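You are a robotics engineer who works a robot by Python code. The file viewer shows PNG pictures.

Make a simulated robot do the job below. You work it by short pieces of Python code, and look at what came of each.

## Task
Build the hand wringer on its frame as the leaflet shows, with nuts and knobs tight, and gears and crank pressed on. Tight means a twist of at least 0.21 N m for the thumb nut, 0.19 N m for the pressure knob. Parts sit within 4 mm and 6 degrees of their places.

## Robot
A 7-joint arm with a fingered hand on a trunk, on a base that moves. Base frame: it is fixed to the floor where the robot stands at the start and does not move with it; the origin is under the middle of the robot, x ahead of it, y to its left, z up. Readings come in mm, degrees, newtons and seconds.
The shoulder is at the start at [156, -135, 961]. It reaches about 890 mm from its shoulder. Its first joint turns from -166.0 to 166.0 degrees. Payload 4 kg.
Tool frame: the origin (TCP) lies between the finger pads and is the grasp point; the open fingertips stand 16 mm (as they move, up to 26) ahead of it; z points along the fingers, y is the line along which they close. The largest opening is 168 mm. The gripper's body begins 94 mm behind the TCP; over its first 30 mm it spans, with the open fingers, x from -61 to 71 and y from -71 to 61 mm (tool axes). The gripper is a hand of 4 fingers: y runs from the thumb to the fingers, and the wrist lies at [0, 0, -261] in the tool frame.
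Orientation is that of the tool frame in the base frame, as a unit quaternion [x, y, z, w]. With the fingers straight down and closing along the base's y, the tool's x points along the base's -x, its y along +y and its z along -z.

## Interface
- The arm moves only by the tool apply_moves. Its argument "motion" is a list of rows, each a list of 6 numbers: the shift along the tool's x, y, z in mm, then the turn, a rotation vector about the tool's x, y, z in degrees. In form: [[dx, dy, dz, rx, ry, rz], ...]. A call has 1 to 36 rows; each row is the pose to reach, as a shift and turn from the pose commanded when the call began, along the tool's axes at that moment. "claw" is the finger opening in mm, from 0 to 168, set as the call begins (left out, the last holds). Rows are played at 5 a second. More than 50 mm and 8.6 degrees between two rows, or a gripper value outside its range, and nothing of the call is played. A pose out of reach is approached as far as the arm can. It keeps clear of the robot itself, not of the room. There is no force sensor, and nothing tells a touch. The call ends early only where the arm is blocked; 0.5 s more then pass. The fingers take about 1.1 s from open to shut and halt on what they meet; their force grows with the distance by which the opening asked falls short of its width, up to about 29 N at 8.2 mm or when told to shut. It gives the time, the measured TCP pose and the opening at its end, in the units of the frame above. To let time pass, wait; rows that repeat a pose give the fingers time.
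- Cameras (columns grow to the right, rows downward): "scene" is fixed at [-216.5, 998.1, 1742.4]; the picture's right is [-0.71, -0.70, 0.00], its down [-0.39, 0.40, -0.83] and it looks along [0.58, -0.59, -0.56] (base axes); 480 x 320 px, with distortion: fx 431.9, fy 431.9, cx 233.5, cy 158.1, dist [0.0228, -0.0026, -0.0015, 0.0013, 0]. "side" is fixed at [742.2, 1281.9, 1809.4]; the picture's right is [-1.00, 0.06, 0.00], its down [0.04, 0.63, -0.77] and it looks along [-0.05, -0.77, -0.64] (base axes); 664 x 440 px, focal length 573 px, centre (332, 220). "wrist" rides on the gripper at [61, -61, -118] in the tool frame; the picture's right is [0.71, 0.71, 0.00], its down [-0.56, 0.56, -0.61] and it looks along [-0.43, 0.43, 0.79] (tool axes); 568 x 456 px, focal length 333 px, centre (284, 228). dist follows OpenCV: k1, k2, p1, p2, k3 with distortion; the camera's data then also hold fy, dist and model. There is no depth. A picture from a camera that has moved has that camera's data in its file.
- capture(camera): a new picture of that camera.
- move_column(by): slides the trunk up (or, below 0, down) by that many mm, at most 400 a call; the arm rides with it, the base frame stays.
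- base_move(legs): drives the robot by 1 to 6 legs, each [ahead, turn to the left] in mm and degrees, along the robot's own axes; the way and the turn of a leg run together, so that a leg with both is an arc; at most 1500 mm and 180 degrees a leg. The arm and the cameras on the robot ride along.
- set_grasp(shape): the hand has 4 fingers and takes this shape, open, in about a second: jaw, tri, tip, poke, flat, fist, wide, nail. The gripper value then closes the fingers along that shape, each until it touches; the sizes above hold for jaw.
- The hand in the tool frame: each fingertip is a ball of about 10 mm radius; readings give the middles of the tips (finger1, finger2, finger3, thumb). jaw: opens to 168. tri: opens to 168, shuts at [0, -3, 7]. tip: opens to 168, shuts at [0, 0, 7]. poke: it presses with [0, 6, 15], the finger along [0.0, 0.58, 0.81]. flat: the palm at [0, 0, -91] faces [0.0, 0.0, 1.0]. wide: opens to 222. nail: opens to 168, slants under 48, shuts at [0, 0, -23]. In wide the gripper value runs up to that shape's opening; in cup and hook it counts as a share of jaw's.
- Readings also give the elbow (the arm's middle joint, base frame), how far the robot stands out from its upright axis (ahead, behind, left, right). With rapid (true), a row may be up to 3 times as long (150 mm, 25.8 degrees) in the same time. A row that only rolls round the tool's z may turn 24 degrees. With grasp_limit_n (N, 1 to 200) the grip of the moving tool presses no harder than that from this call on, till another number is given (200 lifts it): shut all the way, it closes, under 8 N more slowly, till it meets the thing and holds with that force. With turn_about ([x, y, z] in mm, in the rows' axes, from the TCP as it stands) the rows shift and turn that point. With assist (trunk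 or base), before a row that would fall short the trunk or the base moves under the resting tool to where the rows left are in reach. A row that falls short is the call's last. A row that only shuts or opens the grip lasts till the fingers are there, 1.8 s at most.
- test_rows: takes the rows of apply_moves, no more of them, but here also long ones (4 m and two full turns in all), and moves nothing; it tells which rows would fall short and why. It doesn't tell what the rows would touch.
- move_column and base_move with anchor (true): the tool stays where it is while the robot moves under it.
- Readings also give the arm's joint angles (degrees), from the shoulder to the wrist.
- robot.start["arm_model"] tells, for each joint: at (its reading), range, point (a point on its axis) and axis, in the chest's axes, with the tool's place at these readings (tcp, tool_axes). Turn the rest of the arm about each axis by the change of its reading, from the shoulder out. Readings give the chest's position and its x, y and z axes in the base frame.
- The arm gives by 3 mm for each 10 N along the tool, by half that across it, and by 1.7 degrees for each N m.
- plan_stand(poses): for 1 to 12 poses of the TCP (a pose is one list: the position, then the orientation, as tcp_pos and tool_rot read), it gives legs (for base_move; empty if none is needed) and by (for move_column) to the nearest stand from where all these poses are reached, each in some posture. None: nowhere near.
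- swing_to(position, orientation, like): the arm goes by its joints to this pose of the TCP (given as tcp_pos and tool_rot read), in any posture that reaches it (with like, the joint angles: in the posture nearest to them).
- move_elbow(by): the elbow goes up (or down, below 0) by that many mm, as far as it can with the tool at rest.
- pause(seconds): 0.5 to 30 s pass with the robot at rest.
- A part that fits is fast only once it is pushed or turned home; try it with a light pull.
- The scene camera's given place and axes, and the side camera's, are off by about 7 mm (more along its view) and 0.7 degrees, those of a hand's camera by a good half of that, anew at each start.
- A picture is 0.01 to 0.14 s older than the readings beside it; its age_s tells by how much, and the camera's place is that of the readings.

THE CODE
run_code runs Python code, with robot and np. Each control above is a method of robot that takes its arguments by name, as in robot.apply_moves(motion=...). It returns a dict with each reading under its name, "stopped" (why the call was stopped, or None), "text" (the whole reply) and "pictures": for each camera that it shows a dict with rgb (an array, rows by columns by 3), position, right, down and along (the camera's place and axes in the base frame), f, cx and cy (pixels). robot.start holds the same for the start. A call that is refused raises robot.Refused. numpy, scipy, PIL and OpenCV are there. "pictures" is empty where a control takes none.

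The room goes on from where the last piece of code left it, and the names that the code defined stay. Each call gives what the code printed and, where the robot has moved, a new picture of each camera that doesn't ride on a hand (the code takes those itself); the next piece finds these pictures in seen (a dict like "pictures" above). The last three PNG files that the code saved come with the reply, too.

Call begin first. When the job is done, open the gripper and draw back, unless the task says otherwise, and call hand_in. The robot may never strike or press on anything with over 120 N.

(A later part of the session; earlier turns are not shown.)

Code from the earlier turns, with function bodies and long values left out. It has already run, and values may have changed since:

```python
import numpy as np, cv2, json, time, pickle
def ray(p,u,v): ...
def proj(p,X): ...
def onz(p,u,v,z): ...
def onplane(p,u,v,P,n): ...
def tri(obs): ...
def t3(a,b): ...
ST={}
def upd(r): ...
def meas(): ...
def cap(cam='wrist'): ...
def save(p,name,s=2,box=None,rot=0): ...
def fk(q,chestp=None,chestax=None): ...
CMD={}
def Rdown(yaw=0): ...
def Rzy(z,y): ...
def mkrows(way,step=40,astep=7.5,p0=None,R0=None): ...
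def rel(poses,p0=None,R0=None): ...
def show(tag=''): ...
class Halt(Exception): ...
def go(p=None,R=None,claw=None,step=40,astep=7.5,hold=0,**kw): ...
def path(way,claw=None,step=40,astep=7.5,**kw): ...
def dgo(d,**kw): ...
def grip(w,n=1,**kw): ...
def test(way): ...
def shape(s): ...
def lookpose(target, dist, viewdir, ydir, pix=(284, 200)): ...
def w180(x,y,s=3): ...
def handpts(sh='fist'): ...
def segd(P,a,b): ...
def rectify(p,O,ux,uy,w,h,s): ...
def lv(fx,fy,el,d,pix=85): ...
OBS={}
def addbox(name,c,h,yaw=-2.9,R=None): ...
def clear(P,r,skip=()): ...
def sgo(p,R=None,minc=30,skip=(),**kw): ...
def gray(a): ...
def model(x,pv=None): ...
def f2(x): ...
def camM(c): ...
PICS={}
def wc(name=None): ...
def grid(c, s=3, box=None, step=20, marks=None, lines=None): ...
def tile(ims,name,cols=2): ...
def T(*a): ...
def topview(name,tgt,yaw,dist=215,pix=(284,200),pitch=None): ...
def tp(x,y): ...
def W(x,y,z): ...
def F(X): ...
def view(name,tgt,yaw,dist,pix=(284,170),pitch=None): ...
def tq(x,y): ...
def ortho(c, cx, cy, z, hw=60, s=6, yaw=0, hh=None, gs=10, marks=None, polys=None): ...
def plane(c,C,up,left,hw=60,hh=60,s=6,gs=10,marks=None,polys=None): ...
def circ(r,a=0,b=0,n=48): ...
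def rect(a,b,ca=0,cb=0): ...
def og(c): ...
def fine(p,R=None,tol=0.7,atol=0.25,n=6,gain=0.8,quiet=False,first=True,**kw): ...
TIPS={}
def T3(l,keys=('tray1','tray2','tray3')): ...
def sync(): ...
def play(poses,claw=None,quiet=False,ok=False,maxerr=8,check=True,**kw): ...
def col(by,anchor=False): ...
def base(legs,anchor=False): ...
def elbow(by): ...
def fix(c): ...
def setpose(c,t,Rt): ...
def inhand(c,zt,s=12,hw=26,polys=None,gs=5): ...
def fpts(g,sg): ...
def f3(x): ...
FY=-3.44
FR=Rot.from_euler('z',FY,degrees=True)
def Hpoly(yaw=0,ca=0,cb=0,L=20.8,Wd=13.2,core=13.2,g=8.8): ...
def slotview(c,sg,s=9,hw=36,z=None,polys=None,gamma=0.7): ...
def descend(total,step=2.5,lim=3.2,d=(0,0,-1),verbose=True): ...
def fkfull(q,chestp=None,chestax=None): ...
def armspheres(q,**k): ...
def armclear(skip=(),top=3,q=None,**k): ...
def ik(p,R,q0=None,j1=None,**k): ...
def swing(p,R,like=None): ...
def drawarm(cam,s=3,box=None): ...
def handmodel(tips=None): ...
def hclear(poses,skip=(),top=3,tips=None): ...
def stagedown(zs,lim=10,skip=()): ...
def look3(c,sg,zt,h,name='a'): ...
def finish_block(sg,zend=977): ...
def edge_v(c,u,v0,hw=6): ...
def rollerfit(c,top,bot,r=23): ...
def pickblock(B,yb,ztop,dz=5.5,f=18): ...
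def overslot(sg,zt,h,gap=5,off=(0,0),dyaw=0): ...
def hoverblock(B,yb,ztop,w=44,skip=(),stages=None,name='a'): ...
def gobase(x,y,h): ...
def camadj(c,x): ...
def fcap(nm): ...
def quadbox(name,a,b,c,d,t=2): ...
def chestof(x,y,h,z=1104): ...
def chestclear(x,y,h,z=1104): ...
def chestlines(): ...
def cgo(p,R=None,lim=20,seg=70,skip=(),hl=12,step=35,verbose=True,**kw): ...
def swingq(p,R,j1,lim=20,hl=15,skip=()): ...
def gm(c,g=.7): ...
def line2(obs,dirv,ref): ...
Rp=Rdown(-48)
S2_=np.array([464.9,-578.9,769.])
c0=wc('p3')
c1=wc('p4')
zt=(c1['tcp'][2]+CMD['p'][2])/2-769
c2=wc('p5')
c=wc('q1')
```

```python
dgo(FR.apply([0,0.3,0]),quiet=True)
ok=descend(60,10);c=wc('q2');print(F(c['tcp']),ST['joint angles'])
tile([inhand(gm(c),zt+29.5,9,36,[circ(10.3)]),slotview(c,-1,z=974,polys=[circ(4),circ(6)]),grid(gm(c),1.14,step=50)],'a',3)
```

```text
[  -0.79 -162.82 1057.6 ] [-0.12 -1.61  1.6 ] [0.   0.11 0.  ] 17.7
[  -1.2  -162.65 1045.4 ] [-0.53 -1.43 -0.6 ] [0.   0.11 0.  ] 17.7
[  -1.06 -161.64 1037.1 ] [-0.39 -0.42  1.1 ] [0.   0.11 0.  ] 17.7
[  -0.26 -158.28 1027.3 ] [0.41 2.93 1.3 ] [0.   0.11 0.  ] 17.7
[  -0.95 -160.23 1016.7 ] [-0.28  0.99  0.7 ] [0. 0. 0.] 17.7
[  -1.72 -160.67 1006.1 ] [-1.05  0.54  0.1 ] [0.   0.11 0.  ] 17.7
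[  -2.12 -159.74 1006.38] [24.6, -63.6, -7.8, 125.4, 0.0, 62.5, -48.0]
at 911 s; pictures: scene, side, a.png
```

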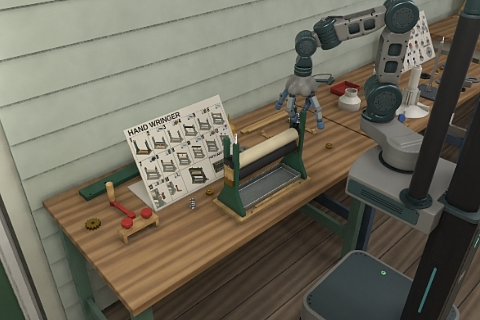

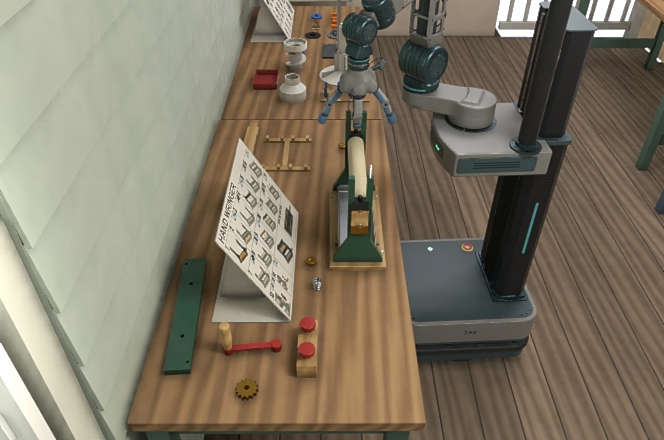

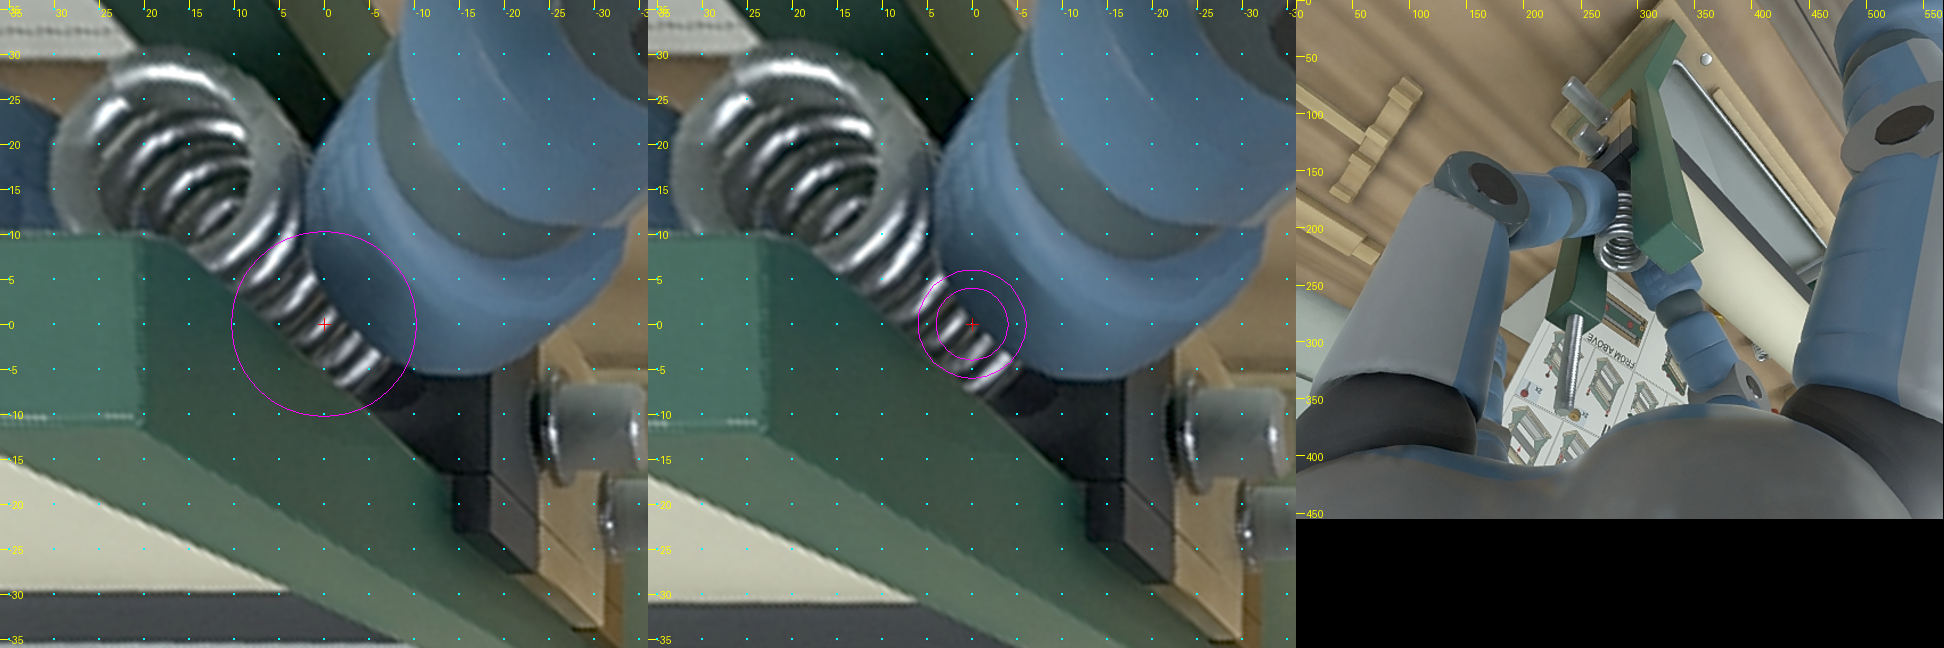

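```python
dgo(FR.apply([0.6,-0.4,0]),quiet=True)
ok=descend(15,1.875,lim=2.6);c=wc('q3');print(ok,F(c['tcp']),ST['fingertips'])
tile([inhand(gm(c),zt,9,36,[circ(10.3)]),inhand(gm(c),zt+29.5,9,36,[circ(10.3)]),grid(gm(c),1.14,step=50)],'a',3)
```

```text
[  -2.43 -160.52 1004.  ] [-2.36  1.1  -0.12] [0.   0.11 0.  ] 17.7
[  -0.17 -159.78 1003.  ] [-0.1   1.83  0.75] [0. 0. 0.] 17.7
[  -1.29 -161.15 1000.2 ] [-1.22  0.46 -0.17] [0. 0. 0.] 17.7
[  -0.45 -161.8   999.1 ] [-0.38 -0.19  0.6 ] [0. 0. 0.] 17.7
[  -1.37 -161.55  997.5 ] [-1.3   0.06  0.87] [0.   0.11 0.  ] 17.7
[  -0.09 -162.88  996.1 ] [-0.02 -1.27  1.35] [0.   0.11 0.  ] 17.7
[  -1.55 -161.86  994.  ] [-1.48 -0.25  1.12] [0.   0.11 0.  ] 17.7
[  -1.33 -160.45  991.  ] [-1.26  1.16  0.  ] [0. 0. 0.] 17.7
True [  -1.52 -160.41  991.14] [[98.6, 0.3, 5.2], [0.6, 17.9, 5.6], [-97.0, 0.6, 5.6], [-0.4, -16.8, 6.2]]
at 916 s; pictures: scene, side, a.png
```

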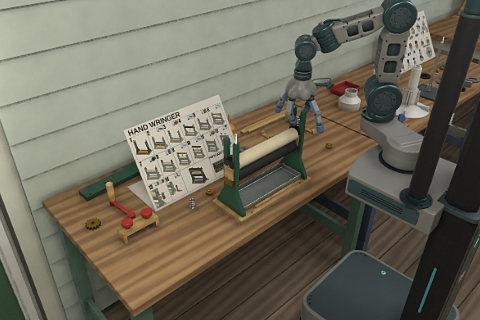

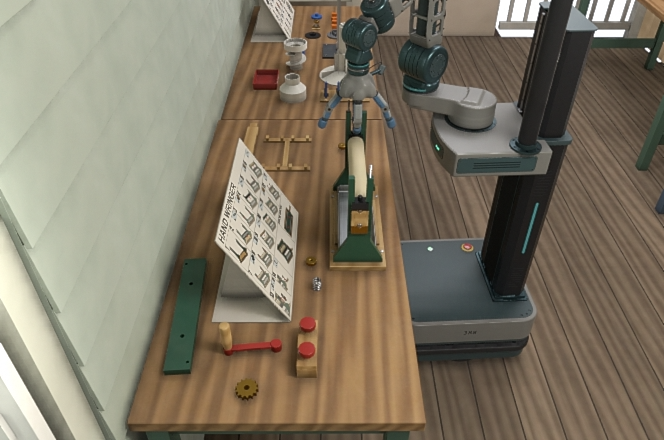

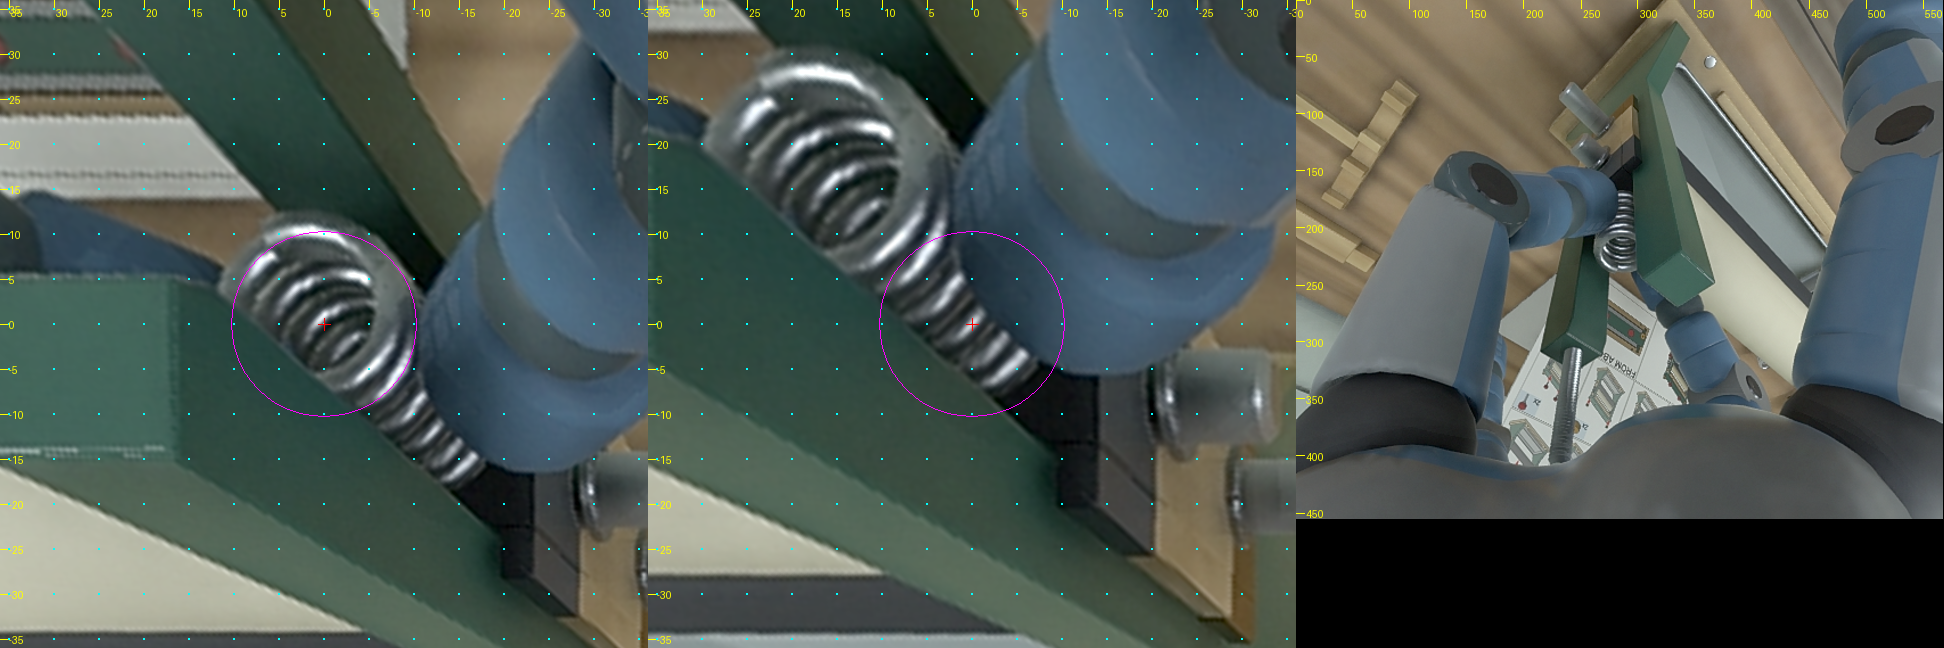

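```python
descend(1.5,1.5)
grip(44,4,quiet=True);c=wc('q4')
go(W(0,-161,1075),step=15,quiet=True);c2=wc('q5')
tile([slotview(c,-1,z=991,polys=[circ(10.3)]),slotview(c2,-1,z=991,polys=[circ(10.3)]),grid(gm(c2),1.14,step=50)],'a',3)
```

```text
[   0.51 -161.14  989.5 ] [0.58 0.47 0.  ] [0.   0.11 0.  ] 17.7
at 920 s; pictures: scene, side, a.png
```

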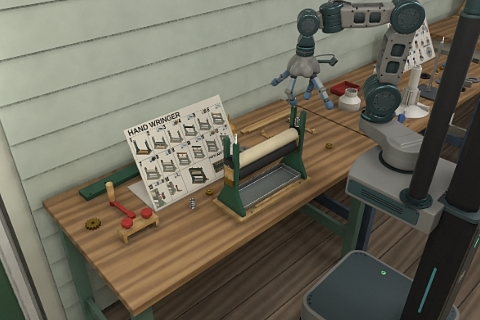

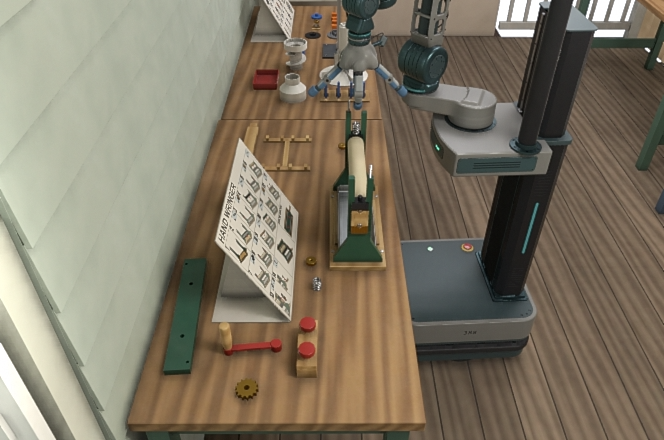

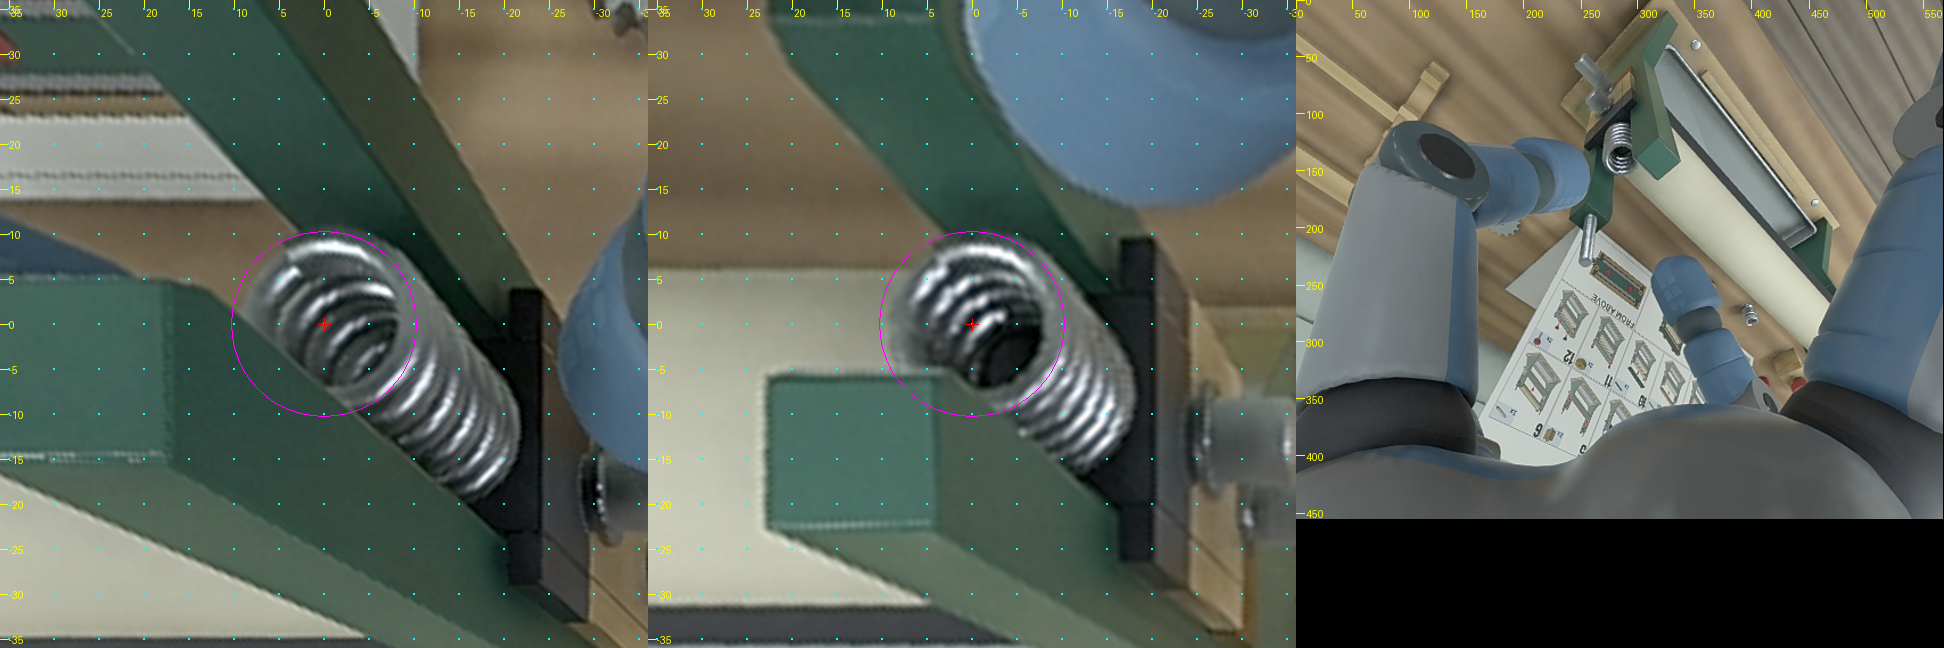

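```python
addbox('nut1',[725,160,746],[15,15,9])
S1_=np.array([710.3,250.3,769.])
for yw in (-93.6,-80,-70,-110): print(yw,hclear([([*S1_[:2],z],Rdown(yw)) for z in (767,800,850,900)],skip=('table',),top=4,tips=TIPS['tip',35]))
qh=np.array([-40,40,30,100,0,40,60.])
for st in [(150,260,0),(150,150,0),(251,87,40),(180,300,0)]:
    k=chestof(*st);print(st,chestclear(*st))
    for nm,p,R in [('spr',[710.3,250.3,767],Rdown(-93.6)),('nut',[725,160,757],Rdown(-48)),('L',W(0,160,1066),Rdown(FY)),('Llow',W(0,160,990),Rdown(FY))]:
        for j in (-50,-25):
            q,e=ik(np.array(p,float),R,q0=qh,j1=j,**k);print('  ',nm,q.round(),round(e,1),armclear(q=q,top=2,**k))
```

```text
-93.6 [('knobs', 5), ('leaf', 15), ('nut1', 21), ('leaffoot', 26)]
-80 [('leaf', 16), ('knobs', 17), ('nut1', 19), ('leaffoot', 26)]
-70 [('leaf', 13), ('nut1', 19), ('leaffoot', 28), ('knobs', 38)]
-110 [('knobs', 10), ('footL', 11), ('tray', 12), ('fbase', 12)]
(150, 260, 0) [('table', 175)]
   spr [-50.  69.  50.  95.   0.  34. -16.] 0.0 [('postL', 52), ('blkL', 64)]
   spr [-25.  38.  43. 112.   0.  25.  -9.] 0.0 [('postL', 53), ('blkL', 65)]
   nut [-50.  79.  60.  77.   0.  43. -71.] 0.0 [('postL', 2), ('studL', 34)]
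   nut [-25.  50.  50.  99.   0.  31. -67.] 0.0 [('postL', 14), ('studL', 46)]
   L [ -50.   88.    7.   97.   -0.   76. -124.] 0.0 [('studL', 151), ('postL', 186)]
   L [ -25.   59.   -8.  113.    0.   74. -121.] 0.0 [('studL', 151), ('table', 172)]
   Llow [ -50.   88.   11.  107.    0.   62. -124.] 0.0 [('studL', 76), ('postL', 110)]
   Llow [ -25.   59.   -3.  124.    0.   59. -121.] 0.0 [('studL', 76), ('postL', 110)]
(150, 150, 0) [('table', 169)]
   spr [-50.  54.  47. 102.   0.  31.  -0.] 0.0 [('postL', 48), ('studL', 60)]
   spr [-25.  20.  42. 114.   0.  24.   9.] 0.0 [('postL', 48), ('studL', 61)]
   nut [-50.  66.  53.  92.   0.  35. -58.] 0.0 [('postL', 6), ('studL', 38)]
   nut [-25.  34.  46. 108.   0.  26. -51.] 0.0 [('postL', 18), ('studL', 47)]
   L [ -50.   71.   -5.  110.    0.   75. -107.] 0.0 [('studL', 151), ('postL', 186)]
   L [-25.  37. -17. 122.  -0.  75. -98.] 0.0 [('postL', 143), ('studL', 150)]
   Llow [ -50.   71.   -0.  121.    0.   59. -107.] 0.0 [('studL', 76), ('postL', 110)]
   Llow [-25.  37. -13. 134.   0.  59. -98.] 0.0 [('studL', 76), ('postL', 110)]
(251, 87, 40) [('tray', 83)]
   spr [-50.  96.  50.  96.   0.  34.  -2.] 0.0 [('postL', 47), ('studL', 59)]
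   spr [-25.  69.  41. 116.   0.  23.  -1.] 0.0 [('postL', 54), ('blkL', 67)]
   nut [-50. 107.  57.  84.   0.  39. -59.] 0.0 [('postL', 1), ('studL', 30)]
   nut [-25.  83.  47. 107.   0.  27. -60.] 0.0 [('postL', 17), ('studL', 47)]
   L [ -50.  112.    0.  105.   -0.   75. -109.] 0.0 [('studL', 151), ('postL', 186)]
   L [ -25.   90.  -15.  120.   -0.   75. -111.] 0.0 [('studL', 151), ('postL', 154)]
   Llow [ -50.  112.    5.  115.    0.   60. -109.] 0.0 [('studL', 76), ('postL', 110)]
   Llow [ -25.   90.  -10.  131.    0.   59. -111.] 0.0 [('studL', 76), ('postL', 110)]
(180, 300, 0) [('table', 153)]
   spr [-50.  76.  49.  99.   0.  32. -22.] 0.0 [('postL', 51), ('blkL', 63)]
   spr [-25.  46.  41. 117.   0.  22. -17.] 0.0 [('postL', 52), ('blkL', 64)]
   nut [-50.  85.  60.  78.   0.  42. -77.] 0.0 [('postL', 8), ('studL', 43)]
   nut [-25.  57.  49. 101.   0.  30. -74.] 0.0 [('postL', 19), ('studL', 50)]
   L [ -50.   96.    8.   96.   -0.   76. -132.] 0.0 [('studL', 151), ('table', 183)]
   L [ -25.   69.   -7.  113.    0.   74. -131.] 0.0 [('studL', 151), ('table', 159)]
   Llow [ -50.   96.   12.  106.    0.   62. -132.] 0.0 [('studL', 76), ('postL', 110)]
   Llow [ -25.   69.   -3.  124.    0.   59. -131.] 0.0 [('studL', 76), ('postL', 110)]
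at 920 s; pictures: none, as the robot has not moved
```

```python
go(W(0,-161,1140),step=25,quiet=True)
gobase(150,200,0)
print(armclear(),hclear([(CMD['p'],CMD['R'])]))
```

```text
[[0, np.float64(-89.43608237868716)], [np.float64(-448.2002788932644), 0], [0, np.float64(89.93608237868716)]]
base t 930.9 tcp [ 601.4  280.4 1141.1] err [-0.35  0.9   0.1 ] [ 0.04  0.05 -0.02] w 44.6 q [20.9, -58.4, -12.7, 102.8, -0.3, 89.9, -49.2] chz 1102.7 
[169.7, 219.8, -5.2]
[('studL', 117), ('postL', 121), ('roll2', 125)] [('studL', 92), ('postL', 115), ('blkL', 151)]
at 931 s; pictures: scene, side
```

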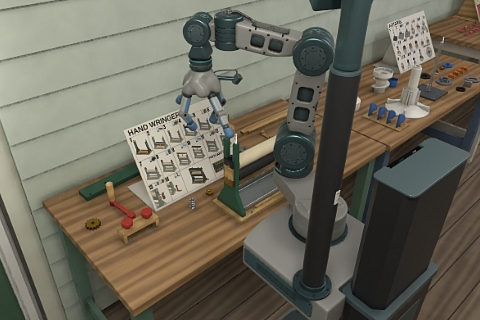

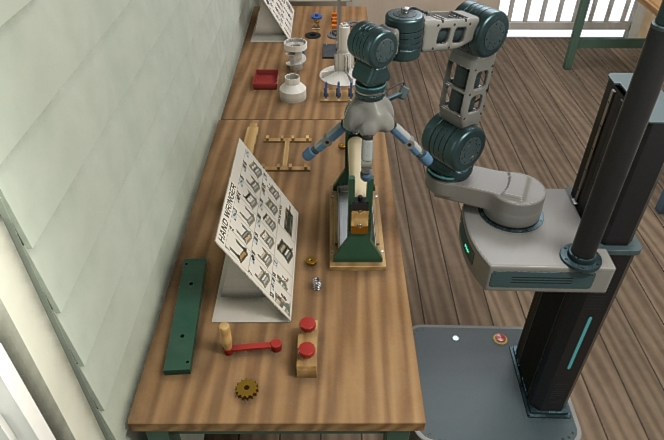

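```python
print(ST['stopped'],chestclear(*ST['robot x, y, heading']))
Rp=Rdown(-75);grip(38,3,quiet=True)
swingq([640,300,1120],Rdown(-40),-30)
swingq([685,270,950],Rp,-30)
swingq([*S1_[:2],840],Rp,-30,hl=10)
go([*S1_[:2],797],Rp,step=10,hold=1)
c=wc('p2');print(armclear(),hclear([([*S1_[:2],767],Rp)],skip=('table',)))
tile([grid(gm(c),1.7,step=50,marks=[S1_]),ortho(gm(c),*S1_[:2],770,30,12,-3.6,30,gs=5,polys=[circ(10.2)])],'a',2)
```

```text
None [('table', 157)]
plan [-30.  21. -14. 108.  -0.  86. -46.] ('studL', 98) ('studL', 95)
swing t 934.7 tcp [ 639.7  301.5 1120.3] err [-0.3  1.5  0.3] [ 0.22 -0.08  0.12] w 37.4 q [-28.4, 19.4, -14.2, 108.6, -3.2, 85.6, -42.9] chz 1103.0 
[('studL', 132), ('postL', 137), ('blkL', 147)]
plan [-30.  27.   5. 124.  -0.  51. -17.] ('postL', 115) ('blkL', 56)
swing t 936.2 tcp [683.6 270.5 949.2] err [-1.4  0.5 -0.8] [0.07 0.09 0.21] w 37.4 q [-29.1, 25.6, 4.8, 123.9, -0.1, 51.4, -16.6] chz 1103.0 
[('postL', 115), ('studL', 119), ('blkL', 148)]
plan [-30.  30.  26. 121.  -0.  32. -20.] ('postL', 69) ('postL', 46)
swing t 937.6 tcp [709.7 250.5 838.3] err [-0.3  0.  -1.7] [0.07 0.09 0.21] w 37.4 q [-27.7, 26.9, 25.6, 122.3, -0.1, 32.1, -19.4] chz 1102.9 
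[('postL', 69), ('blkL', 81), ('studL', 90)]
 t 938.9 tcp [711.8 251.  797. ] err [1.5 0.7 0. ] [0.07 0.09 0.21] w 37.4 q [-27.3, 26.3, 33.7, 121.3, -0.1, 25.0, -19.2] chz 1102.9 
[('postL', 60), ('blkL', 73), ('studL', 75)] [('leaf', 17), ('nut1', 18), ('leaffoot', 26)]
at 939 s; pictures: scene, side, a.png
```

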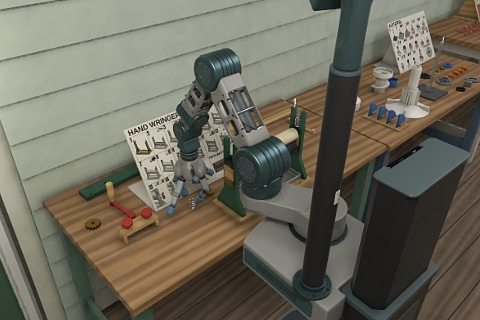

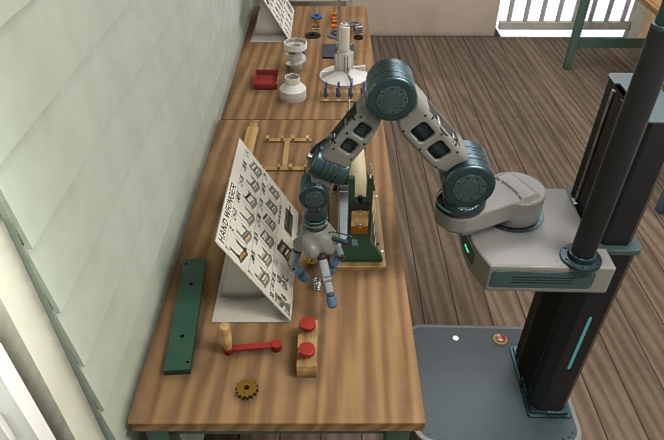

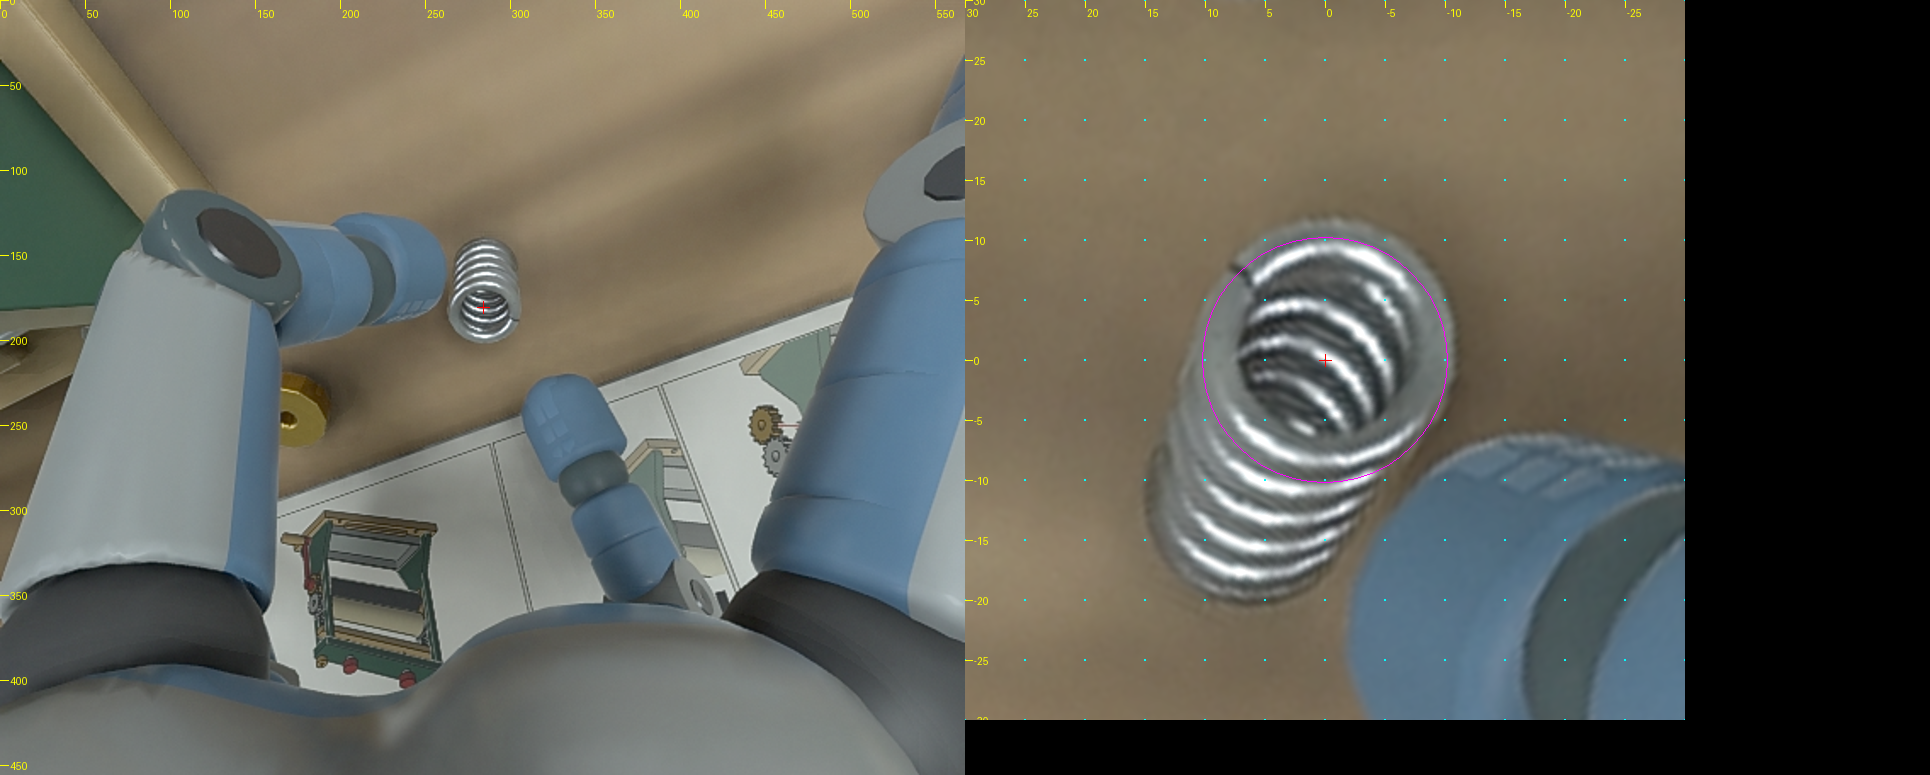

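```python
S1_=np.array([711.2,249.9,769.])
go([*S1_[:2],767],Rp,step=6,hold=1)
c0=wc('p3');print(armclear())
tile([inhand(gm(c0),-2,12,26,[circ(10.3)]),grid(gm(c0),1.3,step=50)],'a',2)
```

```text
t 940.7 tcp [710.7 251.2 767.9] err [-0.5  1.3  0.9] [0.07 0.09 0.21] w 37.4 q [-27.0, 25.9, 39.3, 120.2, -0.1, 20.5, -19.1] chz 1102.9 
[('postL', 55), ('blkL', 67), ('studL', 69)]
at 941 s; pictures: scene, side, a.png
```

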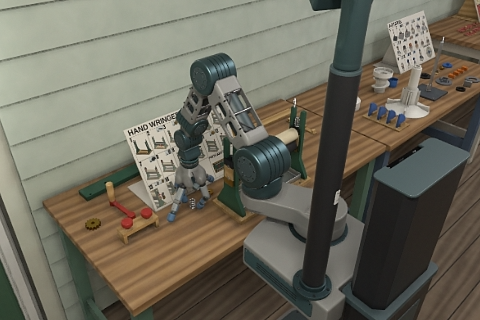

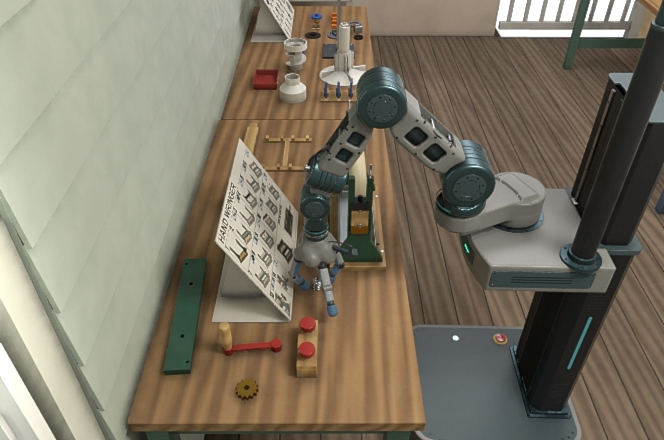

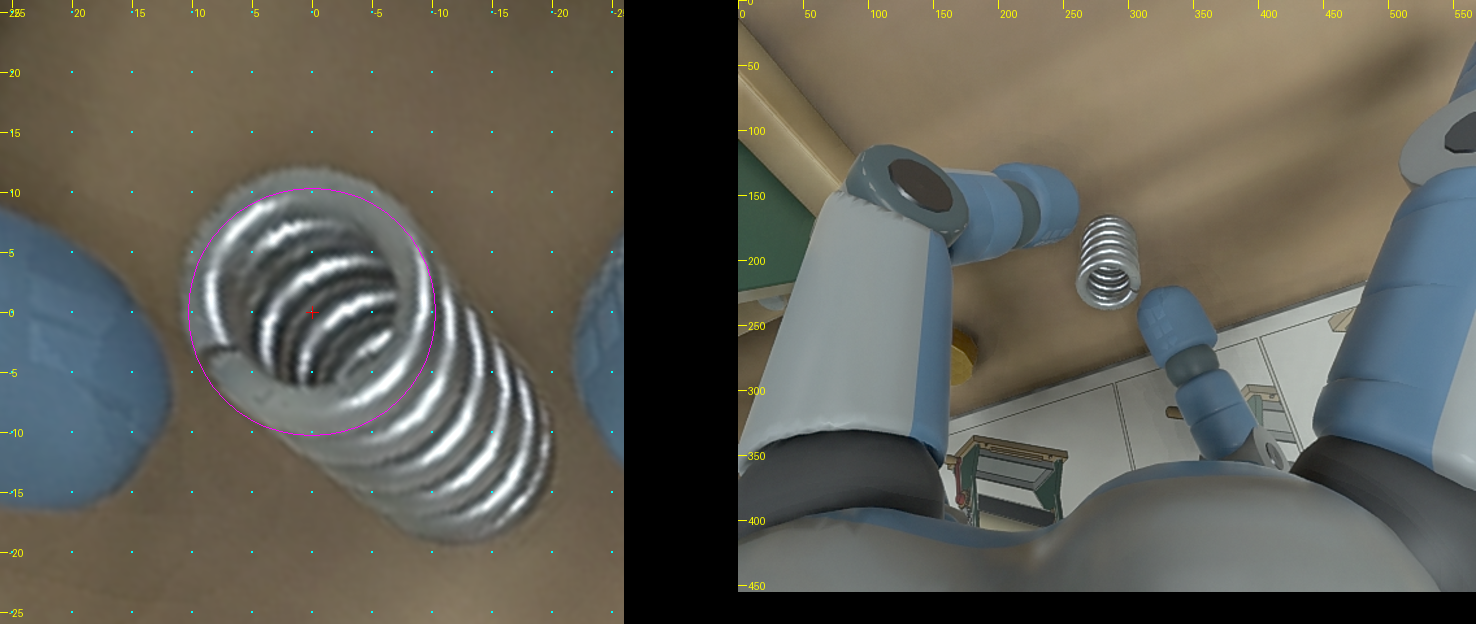

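```python
grip(0,3,grasp_limit_n=10,quiet=True);print(ST['grip_width'],ST['fingertips'])
c1=wc('p4');zt=(c1['tcp'][2]+CMD['p'][2])/2-769;print(zt)
dgo([0,0,32],step=8,quiet=True);c2=wc('p5')
go([705,255,880],Rp,step=20,quiet=True)
swingq([690,275,1000],Rp,-30)
swingq([640,260,1110],Rdown(-40),-35)
swingq(W(-0.7,158.7,1105),Rdown(FY),-35)
swingq(W(-0.7,158.7,1066),Rdown(FY),-35,hl=3)
c=wc('q1');print(F(c['tcp']),ST['joint angles'])
tile([inhand(gm(c2),zt,9,36,[circ(10.3)]),inhand(gm(c),zt+29.5,9,36,[circ(10.3)]),slotview(c,1,z=974,polys=[circ(4),circ(6)])],'a',3)
```

```text
17.9 [[105.4, 1.0, 0.6], [-0.8, 19.5, 6.7], [-105.1, 0.3, 0.9], [0.2, -15.9, 6.5]]
-1.8819441805944734
plan [-30.  26.   1. 117.   0.  62. -16.] ('postL', 75) ('postL', 47)
swing t 947.2 tcp [690.5 275.6 999.4] err [ 0.5  0.6 -0.6] [-0.16 -0.02  0.11] w 17.9 q [-31.4, 28.3, 1.4, 116.9, -0.1, 61.6, -16.9] chz 1102.9 
[('studL', 141), ('postL', 145), ('blkL', 154)]
plan [-35.  37. -12. 109.  -0.  84. -57.] ('studL', 141) ('postL', 68)
swing t 948.6 tcp [ 640.4  259.3 1109.4] err [ 0.4 -0.7 -0.6] [-0.07  0.15  0.01] w 18.1 q [-33.1, 34.2, -12.6, 108.9, 0.3, 83.9, -56.6] chz 1102.2 
[('studL', 147), ('postL', 150), ('blkL', 158)]
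plan [ -35.   59.  -15.  112.    0.   83. -116.] ('studL', 147) ('studL', 29)
swing t 950.2 tcp [ 596.3  169.4 1104.9] err [ 0.3  0.4 -0.1] [0.   0.   0.23] w 17.7 q [-35.2, 59.6, -14.9, 112.0, -0.2, 82.9, -116.0] chz 1102.8 
[('postL', 157), ('blkL', 163), ('table', 164)]
plan [ -35.   59.  -14.  119.   -0.   75. -116.] ('studL', 151) ('studL', 10)
swing t 951.1 tcp [ 595.7  169.8 1065.6] err [-0.3  0.8 -0.4] [-0.11  0.12 -0.11] w 17.7 q [-35.8, 59.8, -13.9, 119.0, 0.5, 74.9, -116.2] chz 1102.8 
[('studL', 151), ('postL', 159), ('table', 164)]
[  -1.3   158.68 1065.95] [-35.8, 59.8, -13.9, 119.0, 0.5, 74.9, -116.2]
at 951 s; pictures: scene, side, a.png
```

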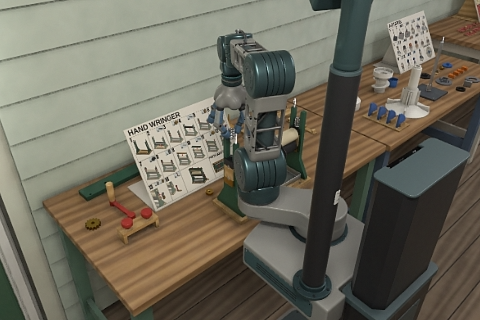

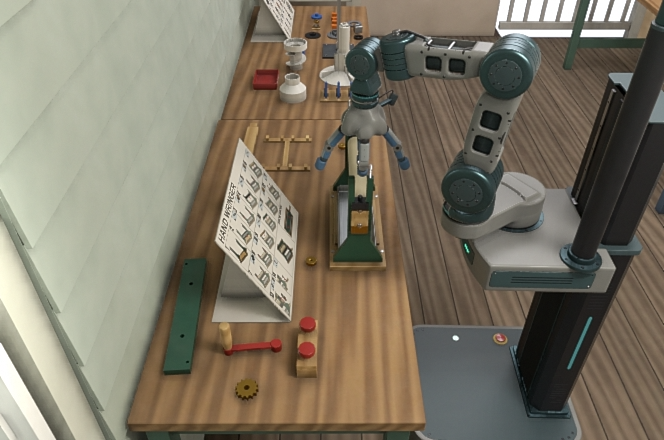

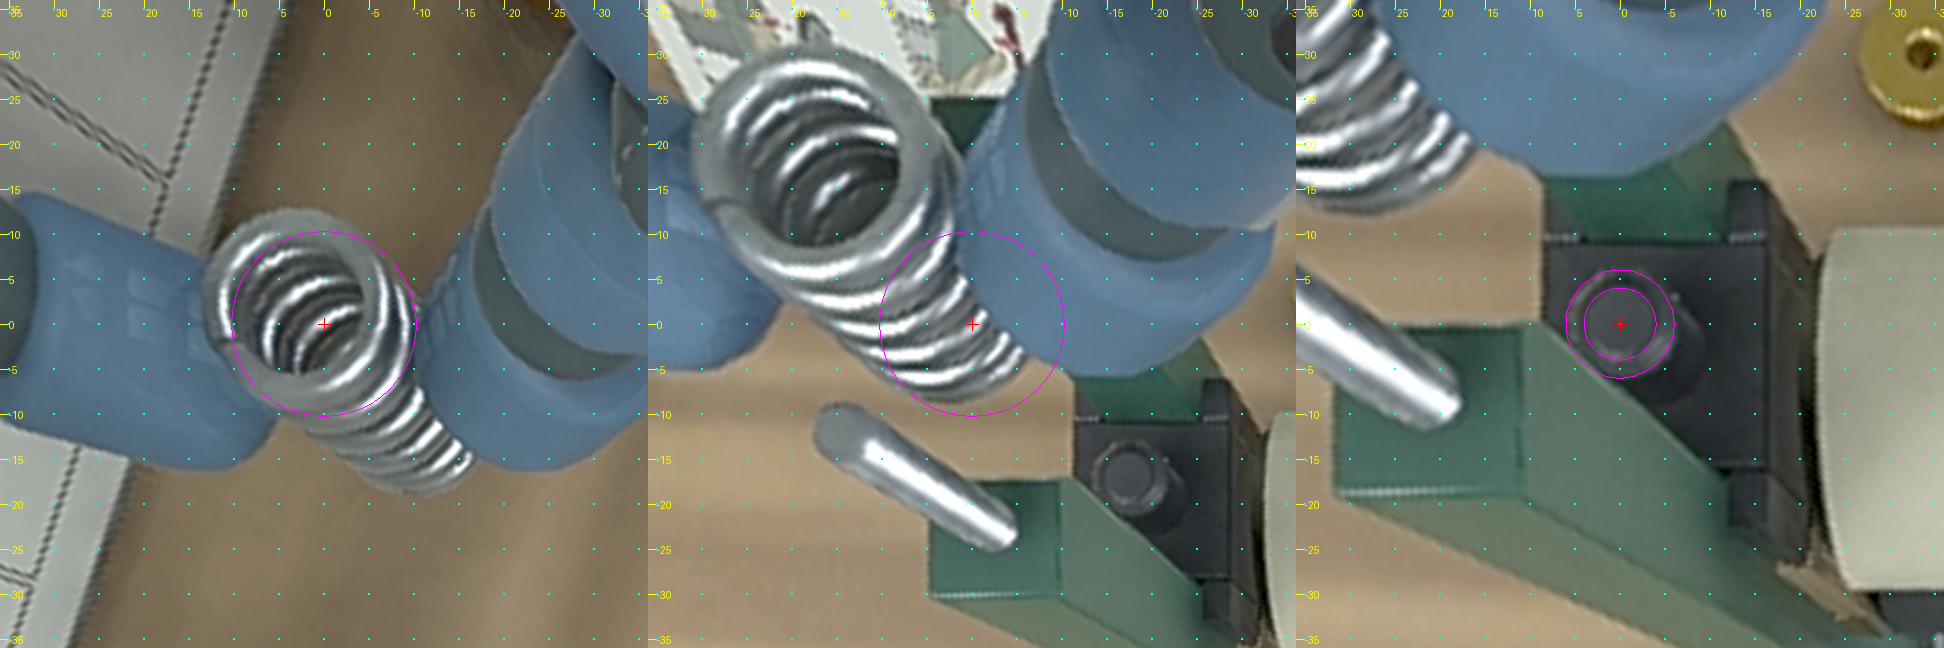

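```python
dgo(FR.apply([0.0,-0.7,0]),quiet=True)
ok=descend(60,10) and descend(16,2,lim=2.6);c=wc('q3');print(ok,F(c['tcp']),ST['fingertips'])
tile([inhand(gm(c),zt,9,36,[circ(10.3)]),inhand(gm(c),zt+29.5,9,36,[circ(10.3)]),grid(gm(c),1.14,step=50)],'a',3)
```

```text
[  -0.38  158.68 1056.9 ] [0.49 0.83 0.9 ] [-0.11  0.12 -0.11] 17.7
[  -1.96  158.29 1047.  ] [-1.09  0.43  1.  ] [-0.11  0.12 -0.11] 17.7
[  -0.11  159.1  1034.6 ] [ 0.77  1.25 -1.4 ] [-0.11  0.12 -0.11] 17.6
[  -2.65  158.15 1025.5 ] [-1.78  0.29 -0.5 ] [-0.11  0.12 -0.11] 17.5
[  -2.75  158.04 1015.9 ] [-1.87  0.19 -0.1 ] [-0.11  0.12 -0.11] 17.5
[  -1.28  158.63 1006.3 ] [-0.41  0.78  0.3 ] [-0.11  0.12 -0.11] 17.5
[  -1.43  157.72 1004.6 ] [-0.55 -0.13  0.6 ] [-0.11  0.12 -0.11] 17.5
[   0.26  158.02 1002.5 ] [1.13 0.17 0.5 ] [-0.11  0.12 -0.11] 17.5
[ -1.53 157.81 999.6 ] [-0.66 -0.04 -0.4 ] [-0.11  0.12 -0.11] 17.5
[  1.61 157.2  997.4 ] [ 2.49 -0.65 -0.6 ] [-0.11  0.12 -0.11] 17.5
[ -1.6  157.31 996.1 ] [-0.73 -0.55  0.1 ] [-0.11  0.12 -0.11] 17.5
[ -1.43 157.72 994.1 ] [-0.55 -0.13  0.1 ] [-0.11  0.12 -0.11] 17.5
[ -1.2  157.33 992.  ] [-0.33 -0.52  0.  ] [-0.11  0.12 -0.11] 17.5
[ -1.43 157.72 990.2 ] [-0.55 -0.13  0.2 ] [-0.11  0.12 -0.11] 17.5
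True [ -1.06 158.39 989.88] [[98.6, 0.8, 5.2], [0.2, 18.8, 6.1], [-97.2, -0.1, 4.7], [-0.2, -16.2, 5.3]]
at 960 s; pictures: scene, side, a.png
```

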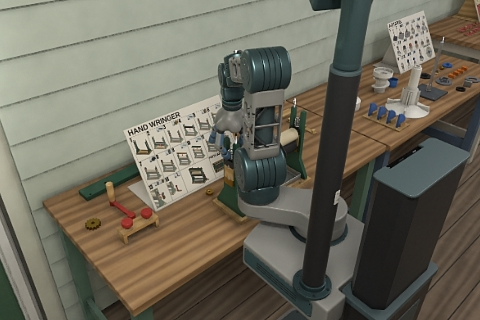

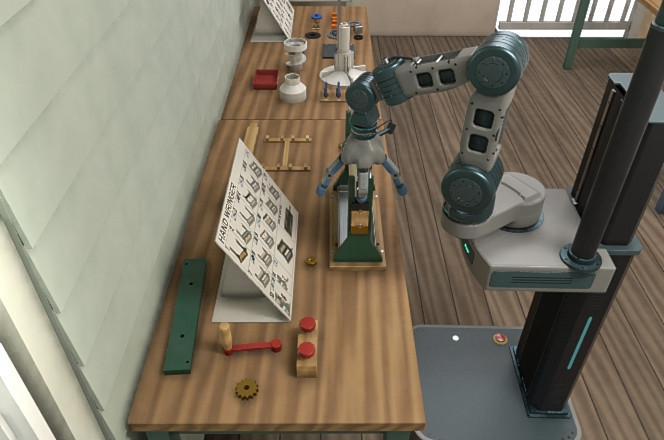

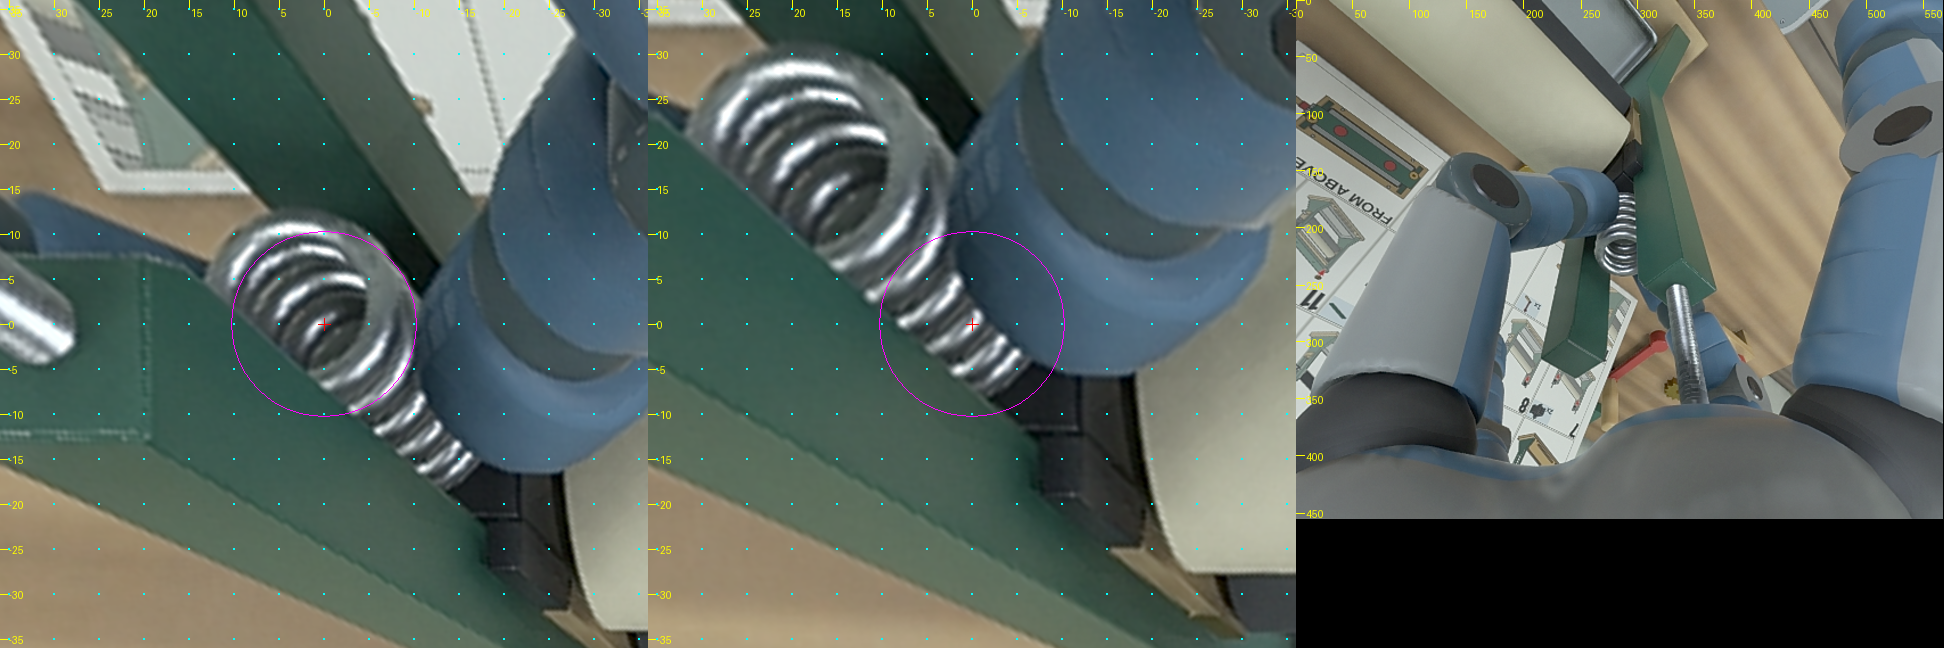

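```python
grip(44,4,quiet=True)
go(W(-0.5,158.5,1080),step=15,quiet=True);c2=wc('q5')
addbox('sprL',W(0,160,976),[11,11,15]);addbox('sprR',W(0,-160,976),[11,11,15])
print([k for k in PICS.keys()])
import os;print(sorted(os.listdir('.')))
tile([slotview(c2,1,z=991,polys=[circ(10.3)]),grid(gm(c2),1.4,step=50)],'a',2)
```

```text
['fl1', 'fl2', 'fl3', 'fr1', 'fr2', 'fr3', 'tL-138', 'tL-48', 'tL42', 'tR42', 'tR-48', 'tR-138', 'tray1', 'tray2', 'tray3', 'last', 'jaw80', 'jaw25', 'jaw0', 'tip80', 'tip25', 'tip0', 'nail80', 'nail25', 'nail0', 'tri80', 'tri25', 'tri0', 't0', 't1', 't2', 't3', 't4', 't5', 't6', 't7', 't8', 'r1', 'r2', 'r3', 'r4', 'b1', 'b2', 'h1', 'h2', 'h3', 'h4', 's1', 's2', 's3', 's4', 's5', 'o1', 'o2', 'h5', 'e1', 'e2', 'e3', 'a1', 'a2', 'c1', 'c2', 'c3', 'l1', 'l2', 'k1', 'k2', 'k3', 'k4', 'k5', 'k6', 'n1', 'n2', 'n3', 'n4', 'n5', 'n6', 'n7', 'n8', 'n9', 'n10', 'n11', 'p1', 'p2', 'p3', 'p4', 'p5', 'q1', 'q2', 'q3', 'q4', 'q5']
['.link', '.mark', '.new', '.shown', 'a.png', 'b.png', 'h1.py', 'h10.py', 'h11.py', 'h12.py', 'h2.py', 'h3.py', 'h4.py', 'h5.py', 'h6.py', 'h7.py', 'h8.py', 'h9.py', 'now.json', 'pics', 'printed.txt', 'scene.png', 'shapes.png', 'side.png', 'wrist.png']
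at 963 s; pictures: scene, side, a.png
```

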